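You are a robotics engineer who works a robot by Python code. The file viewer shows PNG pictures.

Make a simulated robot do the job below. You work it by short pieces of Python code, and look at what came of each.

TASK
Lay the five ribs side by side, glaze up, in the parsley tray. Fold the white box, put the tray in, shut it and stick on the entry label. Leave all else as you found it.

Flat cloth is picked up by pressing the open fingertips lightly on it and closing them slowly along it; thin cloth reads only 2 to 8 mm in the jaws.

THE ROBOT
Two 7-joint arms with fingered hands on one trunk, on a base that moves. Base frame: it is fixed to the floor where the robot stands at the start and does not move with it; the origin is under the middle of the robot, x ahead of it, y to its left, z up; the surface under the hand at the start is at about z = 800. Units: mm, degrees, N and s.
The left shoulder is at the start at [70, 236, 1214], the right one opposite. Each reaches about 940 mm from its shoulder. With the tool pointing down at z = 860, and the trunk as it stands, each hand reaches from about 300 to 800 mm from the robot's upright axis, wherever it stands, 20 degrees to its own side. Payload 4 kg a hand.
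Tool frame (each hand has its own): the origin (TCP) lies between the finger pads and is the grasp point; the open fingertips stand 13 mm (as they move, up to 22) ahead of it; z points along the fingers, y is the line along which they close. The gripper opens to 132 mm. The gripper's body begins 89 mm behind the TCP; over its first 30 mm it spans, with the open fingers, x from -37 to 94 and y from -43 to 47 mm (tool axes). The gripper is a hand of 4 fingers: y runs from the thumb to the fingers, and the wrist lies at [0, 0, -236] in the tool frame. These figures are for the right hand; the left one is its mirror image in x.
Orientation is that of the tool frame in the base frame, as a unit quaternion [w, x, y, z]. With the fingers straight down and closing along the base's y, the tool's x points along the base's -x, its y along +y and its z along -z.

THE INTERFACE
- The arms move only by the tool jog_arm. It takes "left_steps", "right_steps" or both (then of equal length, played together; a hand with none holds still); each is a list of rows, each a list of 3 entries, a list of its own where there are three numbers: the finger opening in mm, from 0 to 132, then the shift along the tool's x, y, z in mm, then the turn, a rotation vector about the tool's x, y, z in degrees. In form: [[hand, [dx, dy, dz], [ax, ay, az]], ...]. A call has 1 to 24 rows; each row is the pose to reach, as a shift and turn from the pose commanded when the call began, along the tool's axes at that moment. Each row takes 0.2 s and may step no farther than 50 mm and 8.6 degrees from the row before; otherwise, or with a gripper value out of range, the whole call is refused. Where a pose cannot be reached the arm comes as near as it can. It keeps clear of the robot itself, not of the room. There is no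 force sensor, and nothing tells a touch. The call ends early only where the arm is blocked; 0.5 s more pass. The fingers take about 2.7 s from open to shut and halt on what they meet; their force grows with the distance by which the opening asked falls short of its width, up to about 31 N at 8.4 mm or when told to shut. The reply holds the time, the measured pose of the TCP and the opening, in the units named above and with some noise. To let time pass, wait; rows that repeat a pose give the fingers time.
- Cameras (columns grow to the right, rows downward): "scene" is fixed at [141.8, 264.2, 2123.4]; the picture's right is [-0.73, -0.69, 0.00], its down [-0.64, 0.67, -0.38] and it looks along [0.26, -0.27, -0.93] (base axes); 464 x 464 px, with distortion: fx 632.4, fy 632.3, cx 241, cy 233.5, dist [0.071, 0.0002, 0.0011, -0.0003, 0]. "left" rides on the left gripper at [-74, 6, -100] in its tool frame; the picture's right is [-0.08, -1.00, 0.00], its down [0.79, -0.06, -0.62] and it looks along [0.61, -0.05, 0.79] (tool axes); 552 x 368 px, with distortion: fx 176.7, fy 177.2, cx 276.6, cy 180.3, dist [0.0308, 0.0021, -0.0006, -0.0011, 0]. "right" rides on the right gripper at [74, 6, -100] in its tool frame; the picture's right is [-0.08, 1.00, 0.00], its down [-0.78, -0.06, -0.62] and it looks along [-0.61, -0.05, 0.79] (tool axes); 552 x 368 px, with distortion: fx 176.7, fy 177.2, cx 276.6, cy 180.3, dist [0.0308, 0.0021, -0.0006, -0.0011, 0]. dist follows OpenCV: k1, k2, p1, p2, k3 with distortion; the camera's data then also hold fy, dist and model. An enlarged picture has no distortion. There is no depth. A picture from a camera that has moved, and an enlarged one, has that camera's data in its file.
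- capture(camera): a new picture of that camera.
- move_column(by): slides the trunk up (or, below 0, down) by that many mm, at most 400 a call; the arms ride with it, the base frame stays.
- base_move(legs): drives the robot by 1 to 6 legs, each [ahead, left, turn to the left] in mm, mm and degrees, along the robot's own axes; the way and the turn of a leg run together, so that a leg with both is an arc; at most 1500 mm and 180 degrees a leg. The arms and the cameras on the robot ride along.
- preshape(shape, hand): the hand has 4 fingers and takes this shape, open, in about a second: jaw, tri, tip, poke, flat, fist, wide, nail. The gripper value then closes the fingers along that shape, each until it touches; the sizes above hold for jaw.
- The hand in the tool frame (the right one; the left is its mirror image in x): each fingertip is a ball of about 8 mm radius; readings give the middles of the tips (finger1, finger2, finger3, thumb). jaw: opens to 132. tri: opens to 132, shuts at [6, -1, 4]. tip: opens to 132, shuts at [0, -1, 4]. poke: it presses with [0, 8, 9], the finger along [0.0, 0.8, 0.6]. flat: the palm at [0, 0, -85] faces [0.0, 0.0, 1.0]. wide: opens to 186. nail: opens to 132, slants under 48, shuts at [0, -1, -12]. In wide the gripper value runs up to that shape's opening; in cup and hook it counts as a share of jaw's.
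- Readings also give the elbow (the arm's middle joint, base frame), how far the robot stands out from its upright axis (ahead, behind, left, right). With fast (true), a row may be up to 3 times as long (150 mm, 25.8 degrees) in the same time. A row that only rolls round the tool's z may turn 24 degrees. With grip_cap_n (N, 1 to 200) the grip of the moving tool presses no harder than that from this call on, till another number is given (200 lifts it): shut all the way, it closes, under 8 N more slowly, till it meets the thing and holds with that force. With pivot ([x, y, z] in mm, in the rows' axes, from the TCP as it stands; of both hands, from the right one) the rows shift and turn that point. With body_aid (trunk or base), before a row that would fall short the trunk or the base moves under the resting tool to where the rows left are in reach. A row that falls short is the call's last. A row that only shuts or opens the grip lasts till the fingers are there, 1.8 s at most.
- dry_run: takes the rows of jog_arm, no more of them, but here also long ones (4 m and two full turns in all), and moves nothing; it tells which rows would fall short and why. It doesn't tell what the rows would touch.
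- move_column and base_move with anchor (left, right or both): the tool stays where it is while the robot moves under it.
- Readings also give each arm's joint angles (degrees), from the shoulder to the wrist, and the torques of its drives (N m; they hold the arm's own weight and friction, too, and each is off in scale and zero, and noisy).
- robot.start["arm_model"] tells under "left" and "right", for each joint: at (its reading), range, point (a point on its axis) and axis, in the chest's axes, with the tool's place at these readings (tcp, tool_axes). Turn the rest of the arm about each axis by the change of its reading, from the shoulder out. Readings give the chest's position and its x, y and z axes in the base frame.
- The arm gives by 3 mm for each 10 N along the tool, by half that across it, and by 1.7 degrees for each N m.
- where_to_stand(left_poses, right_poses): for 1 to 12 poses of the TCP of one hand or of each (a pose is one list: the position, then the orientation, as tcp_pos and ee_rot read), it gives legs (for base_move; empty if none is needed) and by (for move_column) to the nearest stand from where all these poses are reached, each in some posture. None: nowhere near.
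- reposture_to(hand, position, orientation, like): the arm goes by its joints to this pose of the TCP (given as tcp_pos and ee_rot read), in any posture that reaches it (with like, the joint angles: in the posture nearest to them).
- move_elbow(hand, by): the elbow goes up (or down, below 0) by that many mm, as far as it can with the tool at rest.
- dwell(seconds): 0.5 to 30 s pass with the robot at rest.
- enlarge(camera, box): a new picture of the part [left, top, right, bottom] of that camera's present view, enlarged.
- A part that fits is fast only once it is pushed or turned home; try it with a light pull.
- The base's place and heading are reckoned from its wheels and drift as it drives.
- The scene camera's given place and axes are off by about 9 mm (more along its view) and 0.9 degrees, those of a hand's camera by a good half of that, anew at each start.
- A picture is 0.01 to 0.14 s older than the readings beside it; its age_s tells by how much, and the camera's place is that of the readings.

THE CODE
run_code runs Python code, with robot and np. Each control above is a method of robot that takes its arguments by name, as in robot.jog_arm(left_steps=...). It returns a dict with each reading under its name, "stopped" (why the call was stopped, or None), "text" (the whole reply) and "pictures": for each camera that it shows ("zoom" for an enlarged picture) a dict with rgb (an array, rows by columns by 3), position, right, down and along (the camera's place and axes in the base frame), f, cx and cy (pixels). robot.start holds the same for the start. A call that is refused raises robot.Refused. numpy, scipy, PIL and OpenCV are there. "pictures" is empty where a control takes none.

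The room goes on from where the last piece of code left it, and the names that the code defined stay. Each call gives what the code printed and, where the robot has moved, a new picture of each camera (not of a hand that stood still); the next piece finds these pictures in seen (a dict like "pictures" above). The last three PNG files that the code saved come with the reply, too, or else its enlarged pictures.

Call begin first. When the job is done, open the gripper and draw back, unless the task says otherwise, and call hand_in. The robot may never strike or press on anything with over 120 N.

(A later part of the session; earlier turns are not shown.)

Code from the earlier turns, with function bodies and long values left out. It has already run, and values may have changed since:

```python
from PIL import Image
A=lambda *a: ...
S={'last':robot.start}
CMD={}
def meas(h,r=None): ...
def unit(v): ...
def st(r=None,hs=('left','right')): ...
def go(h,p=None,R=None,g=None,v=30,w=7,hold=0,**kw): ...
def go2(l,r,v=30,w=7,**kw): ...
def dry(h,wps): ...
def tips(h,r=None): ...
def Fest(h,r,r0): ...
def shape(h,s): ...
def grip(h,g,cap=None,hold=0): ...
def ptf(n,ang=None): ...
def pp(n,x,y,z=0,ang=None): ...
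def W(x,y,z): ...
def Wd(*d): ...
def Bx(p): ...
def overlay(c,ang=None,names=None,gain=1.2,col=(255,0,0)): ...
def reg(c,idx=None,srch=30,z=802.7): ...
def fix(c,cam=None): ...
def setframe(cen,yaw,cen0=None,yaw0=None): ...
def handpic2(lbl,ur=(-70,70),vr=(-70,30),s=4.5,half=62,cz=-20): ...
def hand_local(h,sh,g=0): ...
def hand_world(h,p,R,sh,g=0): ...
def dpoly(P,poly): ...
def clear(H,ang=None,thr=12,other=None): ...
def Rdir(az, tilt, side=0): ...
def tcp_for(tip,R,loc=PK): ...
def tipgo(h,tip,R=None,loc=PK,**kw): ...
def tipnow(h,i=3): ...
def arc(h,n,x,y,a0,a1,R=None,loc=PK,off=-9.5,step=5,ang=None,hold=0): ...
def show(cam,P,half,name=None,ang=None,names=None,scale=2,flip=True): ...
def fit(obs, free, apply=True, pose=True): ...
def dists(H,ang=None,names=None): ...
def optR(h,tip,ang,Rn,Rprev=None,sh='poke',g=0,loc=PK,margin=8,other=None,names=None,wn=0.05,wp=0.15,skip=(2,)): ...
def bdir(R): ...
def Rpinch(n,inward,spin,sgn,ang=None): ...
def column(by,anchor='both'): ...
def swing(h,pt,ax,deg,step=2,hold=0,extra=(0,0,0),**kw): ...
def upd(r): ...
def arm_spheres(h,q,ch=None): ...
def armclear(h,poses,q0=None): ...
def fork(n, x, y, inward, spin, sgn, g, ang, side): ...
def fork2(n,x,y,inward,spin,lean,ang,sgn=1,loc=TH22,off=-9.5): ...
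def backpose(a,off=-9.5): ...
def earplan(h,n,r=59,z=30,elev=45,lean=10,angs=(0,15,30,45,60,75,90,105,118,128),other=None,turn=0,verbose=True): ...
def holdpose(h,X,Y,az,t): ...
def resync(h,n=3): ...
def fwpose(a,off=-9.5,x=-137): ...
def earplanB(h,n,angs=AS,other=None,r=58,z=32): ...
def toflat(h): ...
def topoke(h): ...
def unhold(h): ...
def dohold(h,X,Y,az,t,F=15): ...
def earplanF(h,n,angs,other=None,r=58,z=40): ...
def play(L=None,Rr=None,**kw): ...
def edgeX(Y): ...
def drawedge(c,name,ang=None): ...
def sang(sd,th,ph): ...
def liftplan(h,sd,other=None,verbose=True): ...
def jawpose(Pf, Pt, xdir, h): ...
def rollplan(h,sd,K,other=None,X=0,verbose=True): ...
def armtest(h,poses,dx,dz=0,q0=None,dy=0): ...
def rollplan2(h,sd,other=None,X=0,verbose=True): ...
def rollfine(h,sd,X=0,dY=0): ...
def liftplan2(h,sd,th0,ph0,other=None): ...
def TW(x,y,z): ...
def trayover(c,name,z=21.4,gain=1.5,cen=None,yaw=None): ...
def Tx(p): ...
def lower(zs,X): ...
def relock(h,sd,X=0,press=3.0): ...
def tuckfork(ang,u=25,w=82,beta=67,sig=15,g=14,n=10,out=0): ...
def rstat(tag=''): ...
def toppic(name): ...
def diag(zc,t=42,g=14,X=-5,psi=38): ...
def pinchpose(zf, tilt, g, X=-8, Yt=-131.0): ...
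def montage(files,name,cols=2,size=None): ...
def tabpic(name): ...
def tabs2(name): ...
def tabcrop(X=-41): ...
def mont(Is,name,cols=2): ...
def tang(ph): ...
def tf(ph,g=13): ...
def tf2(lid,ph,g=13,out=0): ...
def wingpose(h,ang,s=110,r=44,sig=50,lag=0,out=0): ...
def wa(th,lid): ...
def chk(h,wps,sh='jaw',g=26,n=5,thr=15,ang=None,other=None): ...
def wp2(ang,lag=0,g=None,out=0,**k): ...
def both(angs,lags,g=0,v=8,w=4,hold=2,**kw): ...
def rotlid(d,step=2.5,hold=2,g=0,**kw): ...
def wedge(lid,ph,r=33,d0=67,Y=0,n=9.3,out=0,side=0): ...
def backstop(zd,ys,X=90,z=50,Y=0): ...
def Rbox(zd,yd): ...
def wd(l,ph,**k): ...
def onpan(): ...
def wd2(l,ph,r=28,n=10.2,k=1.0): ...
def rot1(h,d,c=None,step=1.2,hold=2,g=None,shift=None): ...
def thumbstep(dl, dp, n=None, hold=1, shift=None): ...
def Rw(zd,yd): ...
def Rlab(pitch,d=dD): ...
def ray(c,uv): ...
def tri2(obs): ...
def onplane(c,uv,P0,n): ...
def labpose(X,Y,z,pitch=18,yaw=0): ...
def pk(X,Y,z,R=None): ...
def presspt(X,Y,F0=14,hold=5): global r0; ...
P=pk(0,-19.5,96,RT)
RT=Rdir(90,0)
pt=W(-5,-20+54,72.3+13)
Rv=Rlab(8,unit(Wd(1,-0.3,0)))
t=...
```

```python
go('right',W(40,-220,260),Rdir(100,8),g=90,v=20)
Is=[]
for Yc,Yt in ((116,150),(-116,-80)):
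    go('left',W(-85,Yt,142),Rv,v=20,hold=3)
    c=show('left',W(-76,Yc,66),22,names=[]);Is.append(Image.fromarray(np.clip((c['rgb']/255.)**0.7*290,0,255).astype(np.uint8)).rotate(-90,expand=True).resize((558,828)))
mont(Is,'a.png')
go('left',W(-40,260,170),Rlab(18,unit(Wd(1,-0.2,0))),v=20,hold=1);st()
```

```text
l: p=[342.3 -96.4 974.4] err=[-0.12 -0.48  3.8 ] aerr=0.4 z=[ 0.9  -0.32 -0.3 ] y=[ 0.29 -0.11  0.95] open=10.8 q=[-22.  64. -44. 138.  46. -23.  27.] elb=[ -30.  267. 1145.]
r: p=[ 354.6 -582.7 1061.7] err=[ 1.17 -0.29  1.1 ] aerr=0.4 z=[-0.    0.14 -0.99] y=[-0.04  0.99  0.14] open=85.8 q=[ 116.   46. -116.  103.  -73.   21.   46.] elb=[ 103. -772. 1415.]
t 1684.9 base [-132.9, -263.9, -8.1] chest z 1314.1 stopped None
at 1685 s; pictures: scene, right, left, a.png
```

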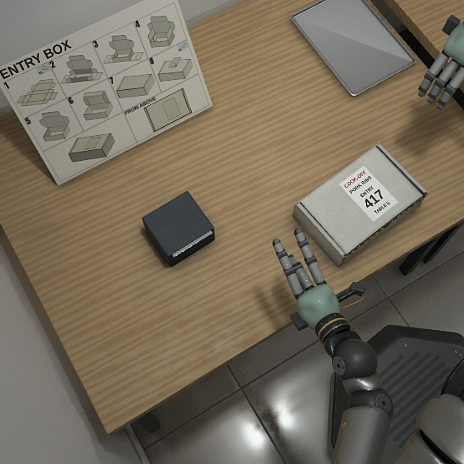

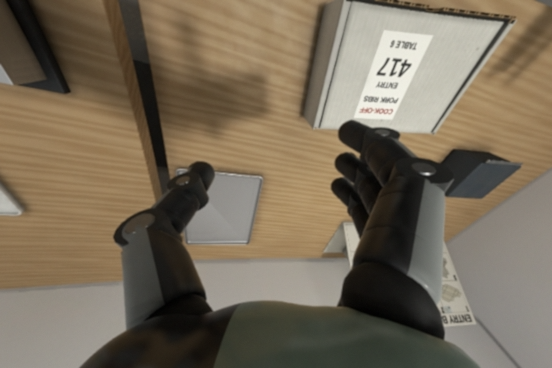

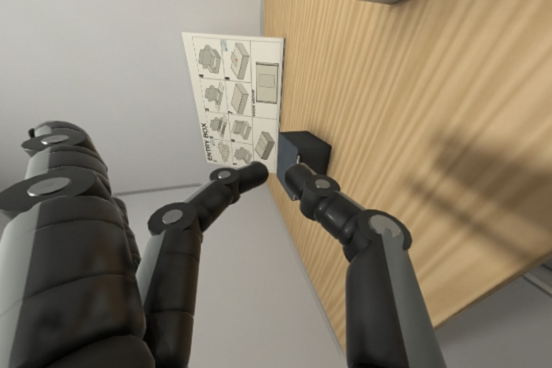

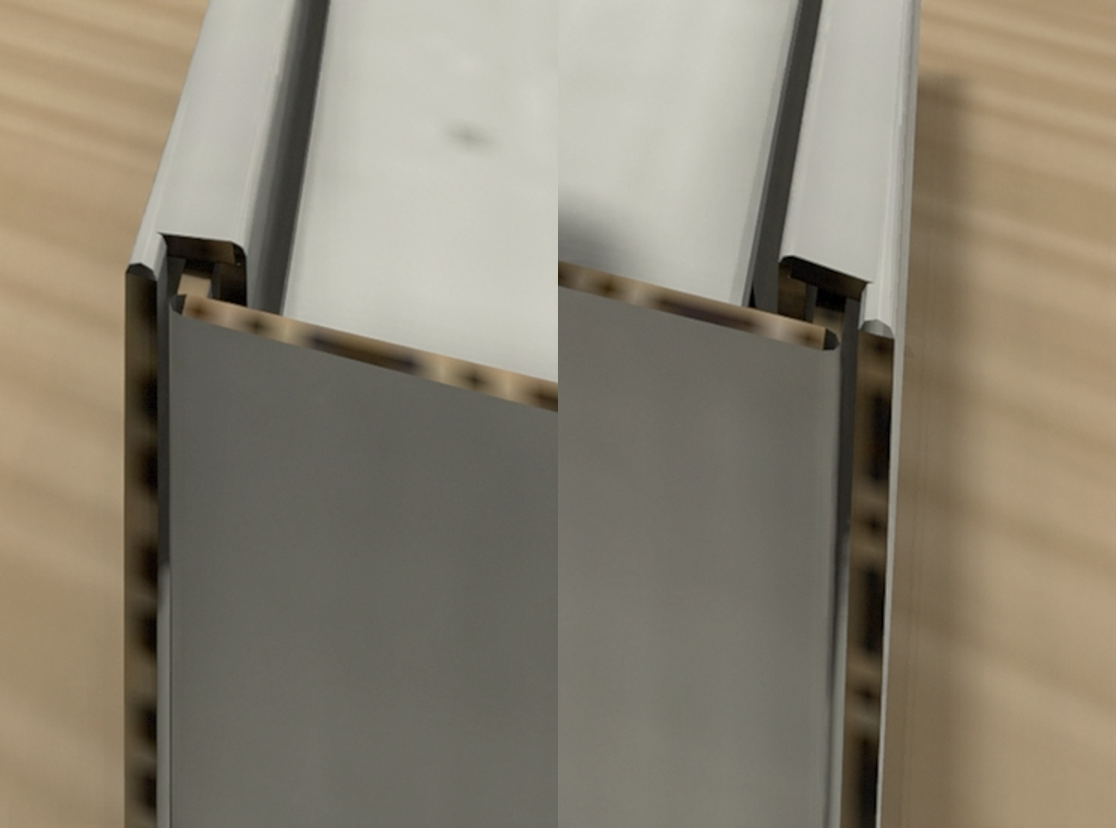

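```python
t=dry('left',[(W(0,330,215),Rlab(15,unit(Wd(1,-0.1,0))))]);print(t[:60])
go('left',W(0,330,215),Rlab(15,unit(Wd(1,-0.1,0))),v=20)
shape('left','jaw');go2((None,None,110),(W(40,-230,310),None,110),v=20,grip_cap_n=200)
robot.dwell(seconds=20);go2((None,None,110),(None,None,110));st()
cD=show('scene',W(0,0,75),170,'a.png',names=[])
z=robot.capture(camera='scene');Image.fromarray(z['pictures']['scene']['rgb']).resize((928,928),Image.BICUBIC).save('b.png')
Image.fromarray(robot.start['pictures']['scene']['rgb']).resize((928,928),Image.BICUBIC).save('c.png')
```

```text
every row is in reach
left fingertips at the last pose, as n
l: p=[ 391.   -33.6 1018.7] err=[-0.96 -1.29  3.1 ] aerr=0.2 z=[ 0.94 -0.23 -0.26] y=[ 0.25 -0.06  0.97] open=109.9 q=[-22.  76. -36. 138.  49. -27.  40.] elb=[   1.  288. 1206.]
r: p=[ 353.2 -591.7 1110.7] err=[1.19 0.61 0.1 ] aerr=0.5 z=[-0.    0.14 -0.99] y=[-0.04  0.99  0.14] open=107.7 q=[ 125.   45. -121.  102.  -74.   28.   44.] elb=[  91. -764. 1453.]
t 1708.7 base [-132.9, -263.9, -8.1] chest z 1313.6 stopped None
at 1709 s; pictures: scene, right, left, a.png, b.png, c.png
```

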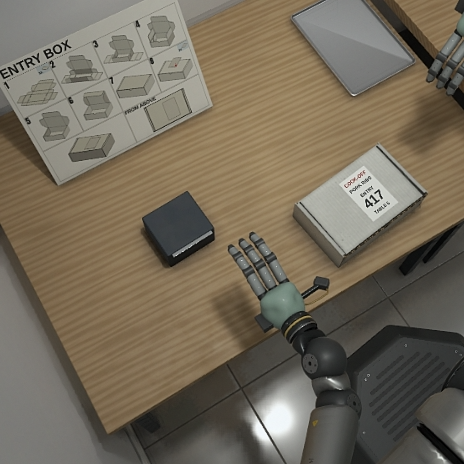

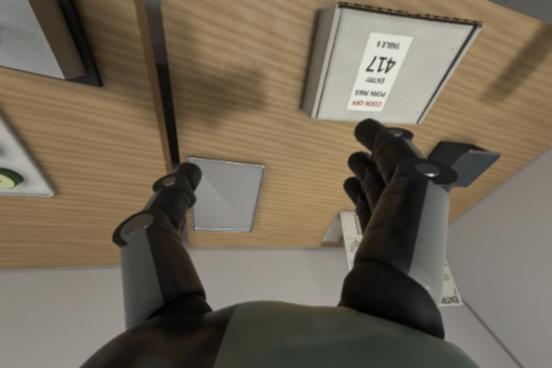

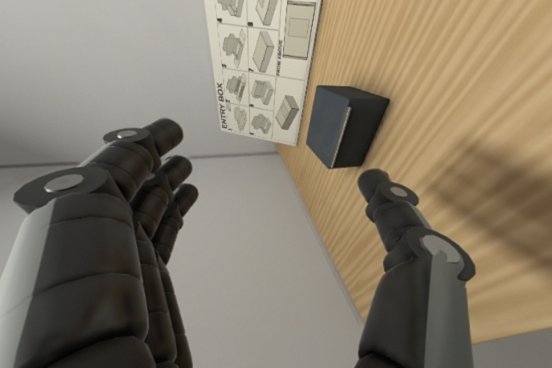

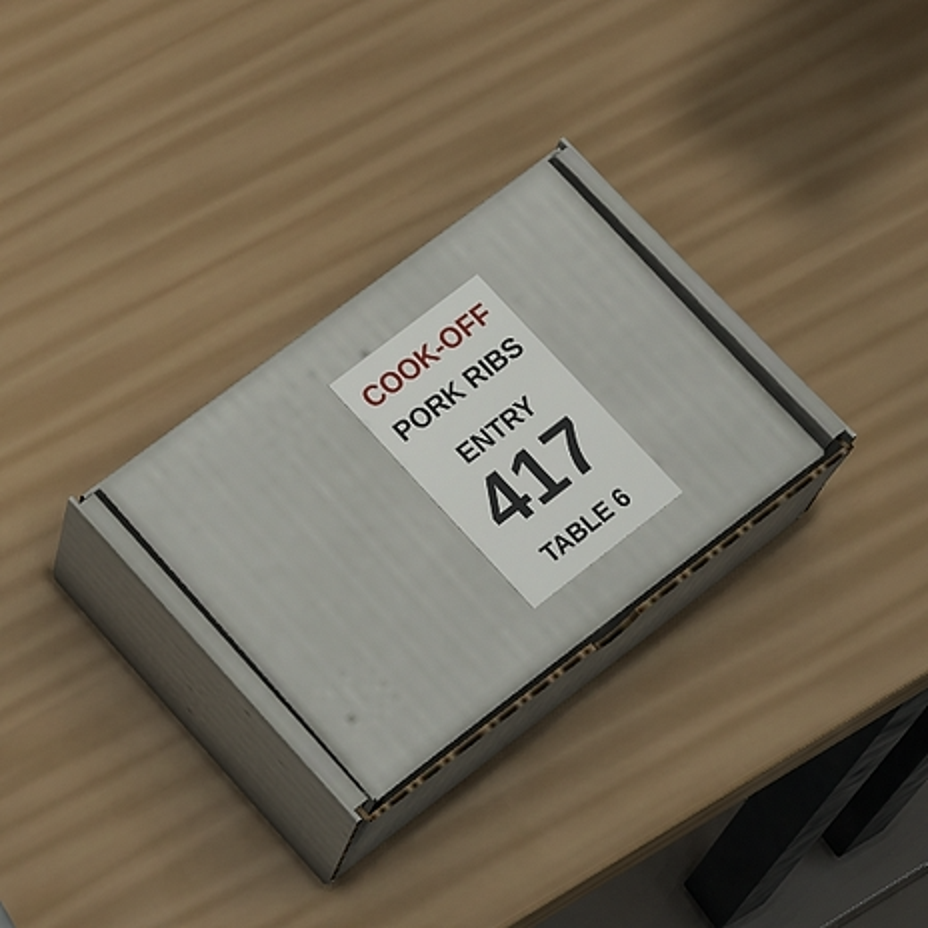

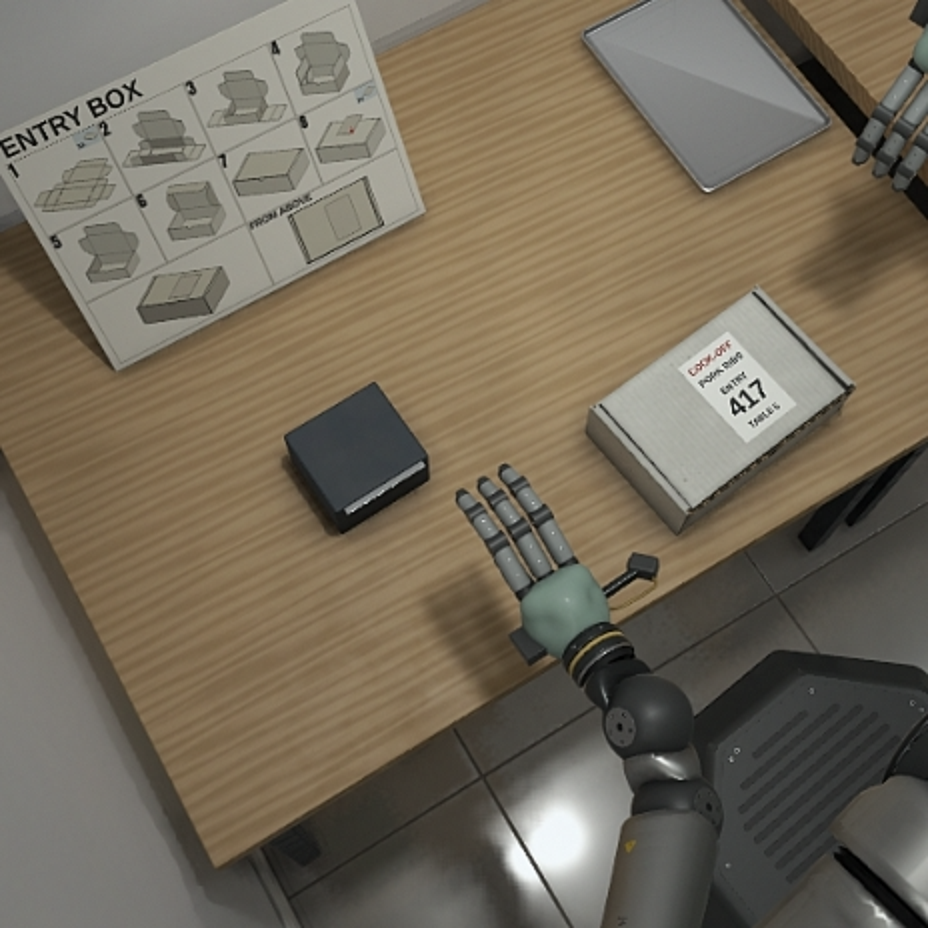

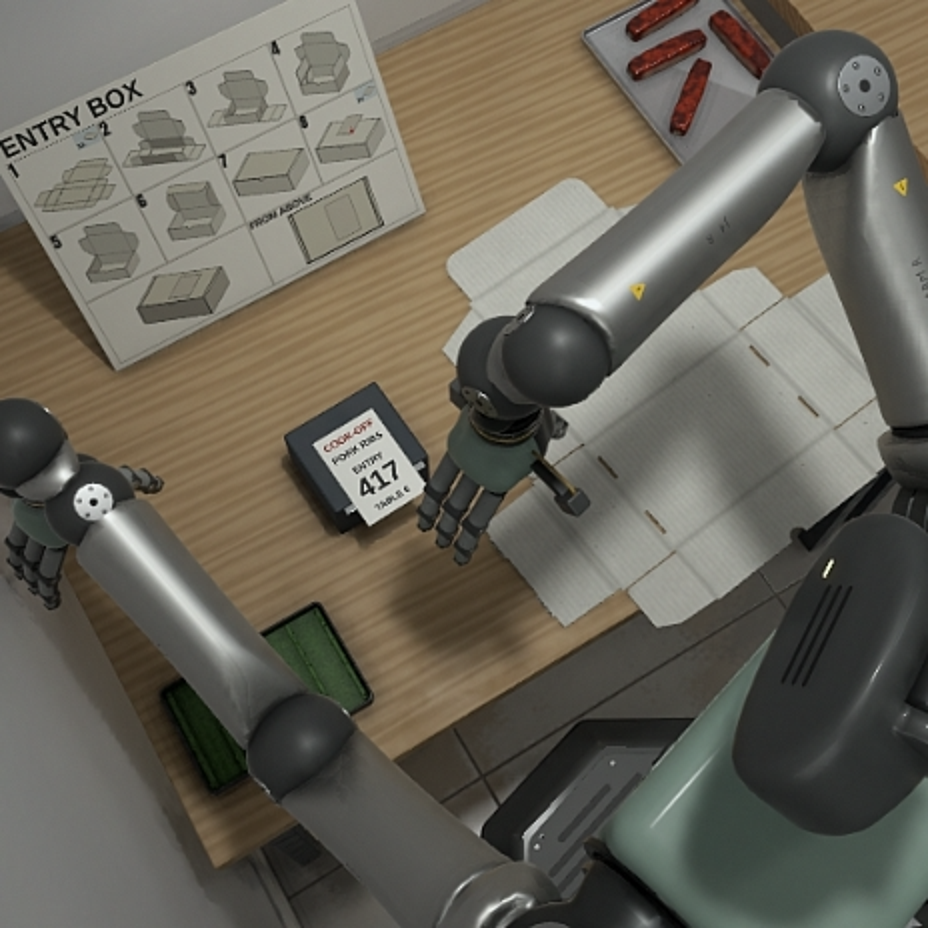

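Request:
hand_in()

```text
Handed in.
```

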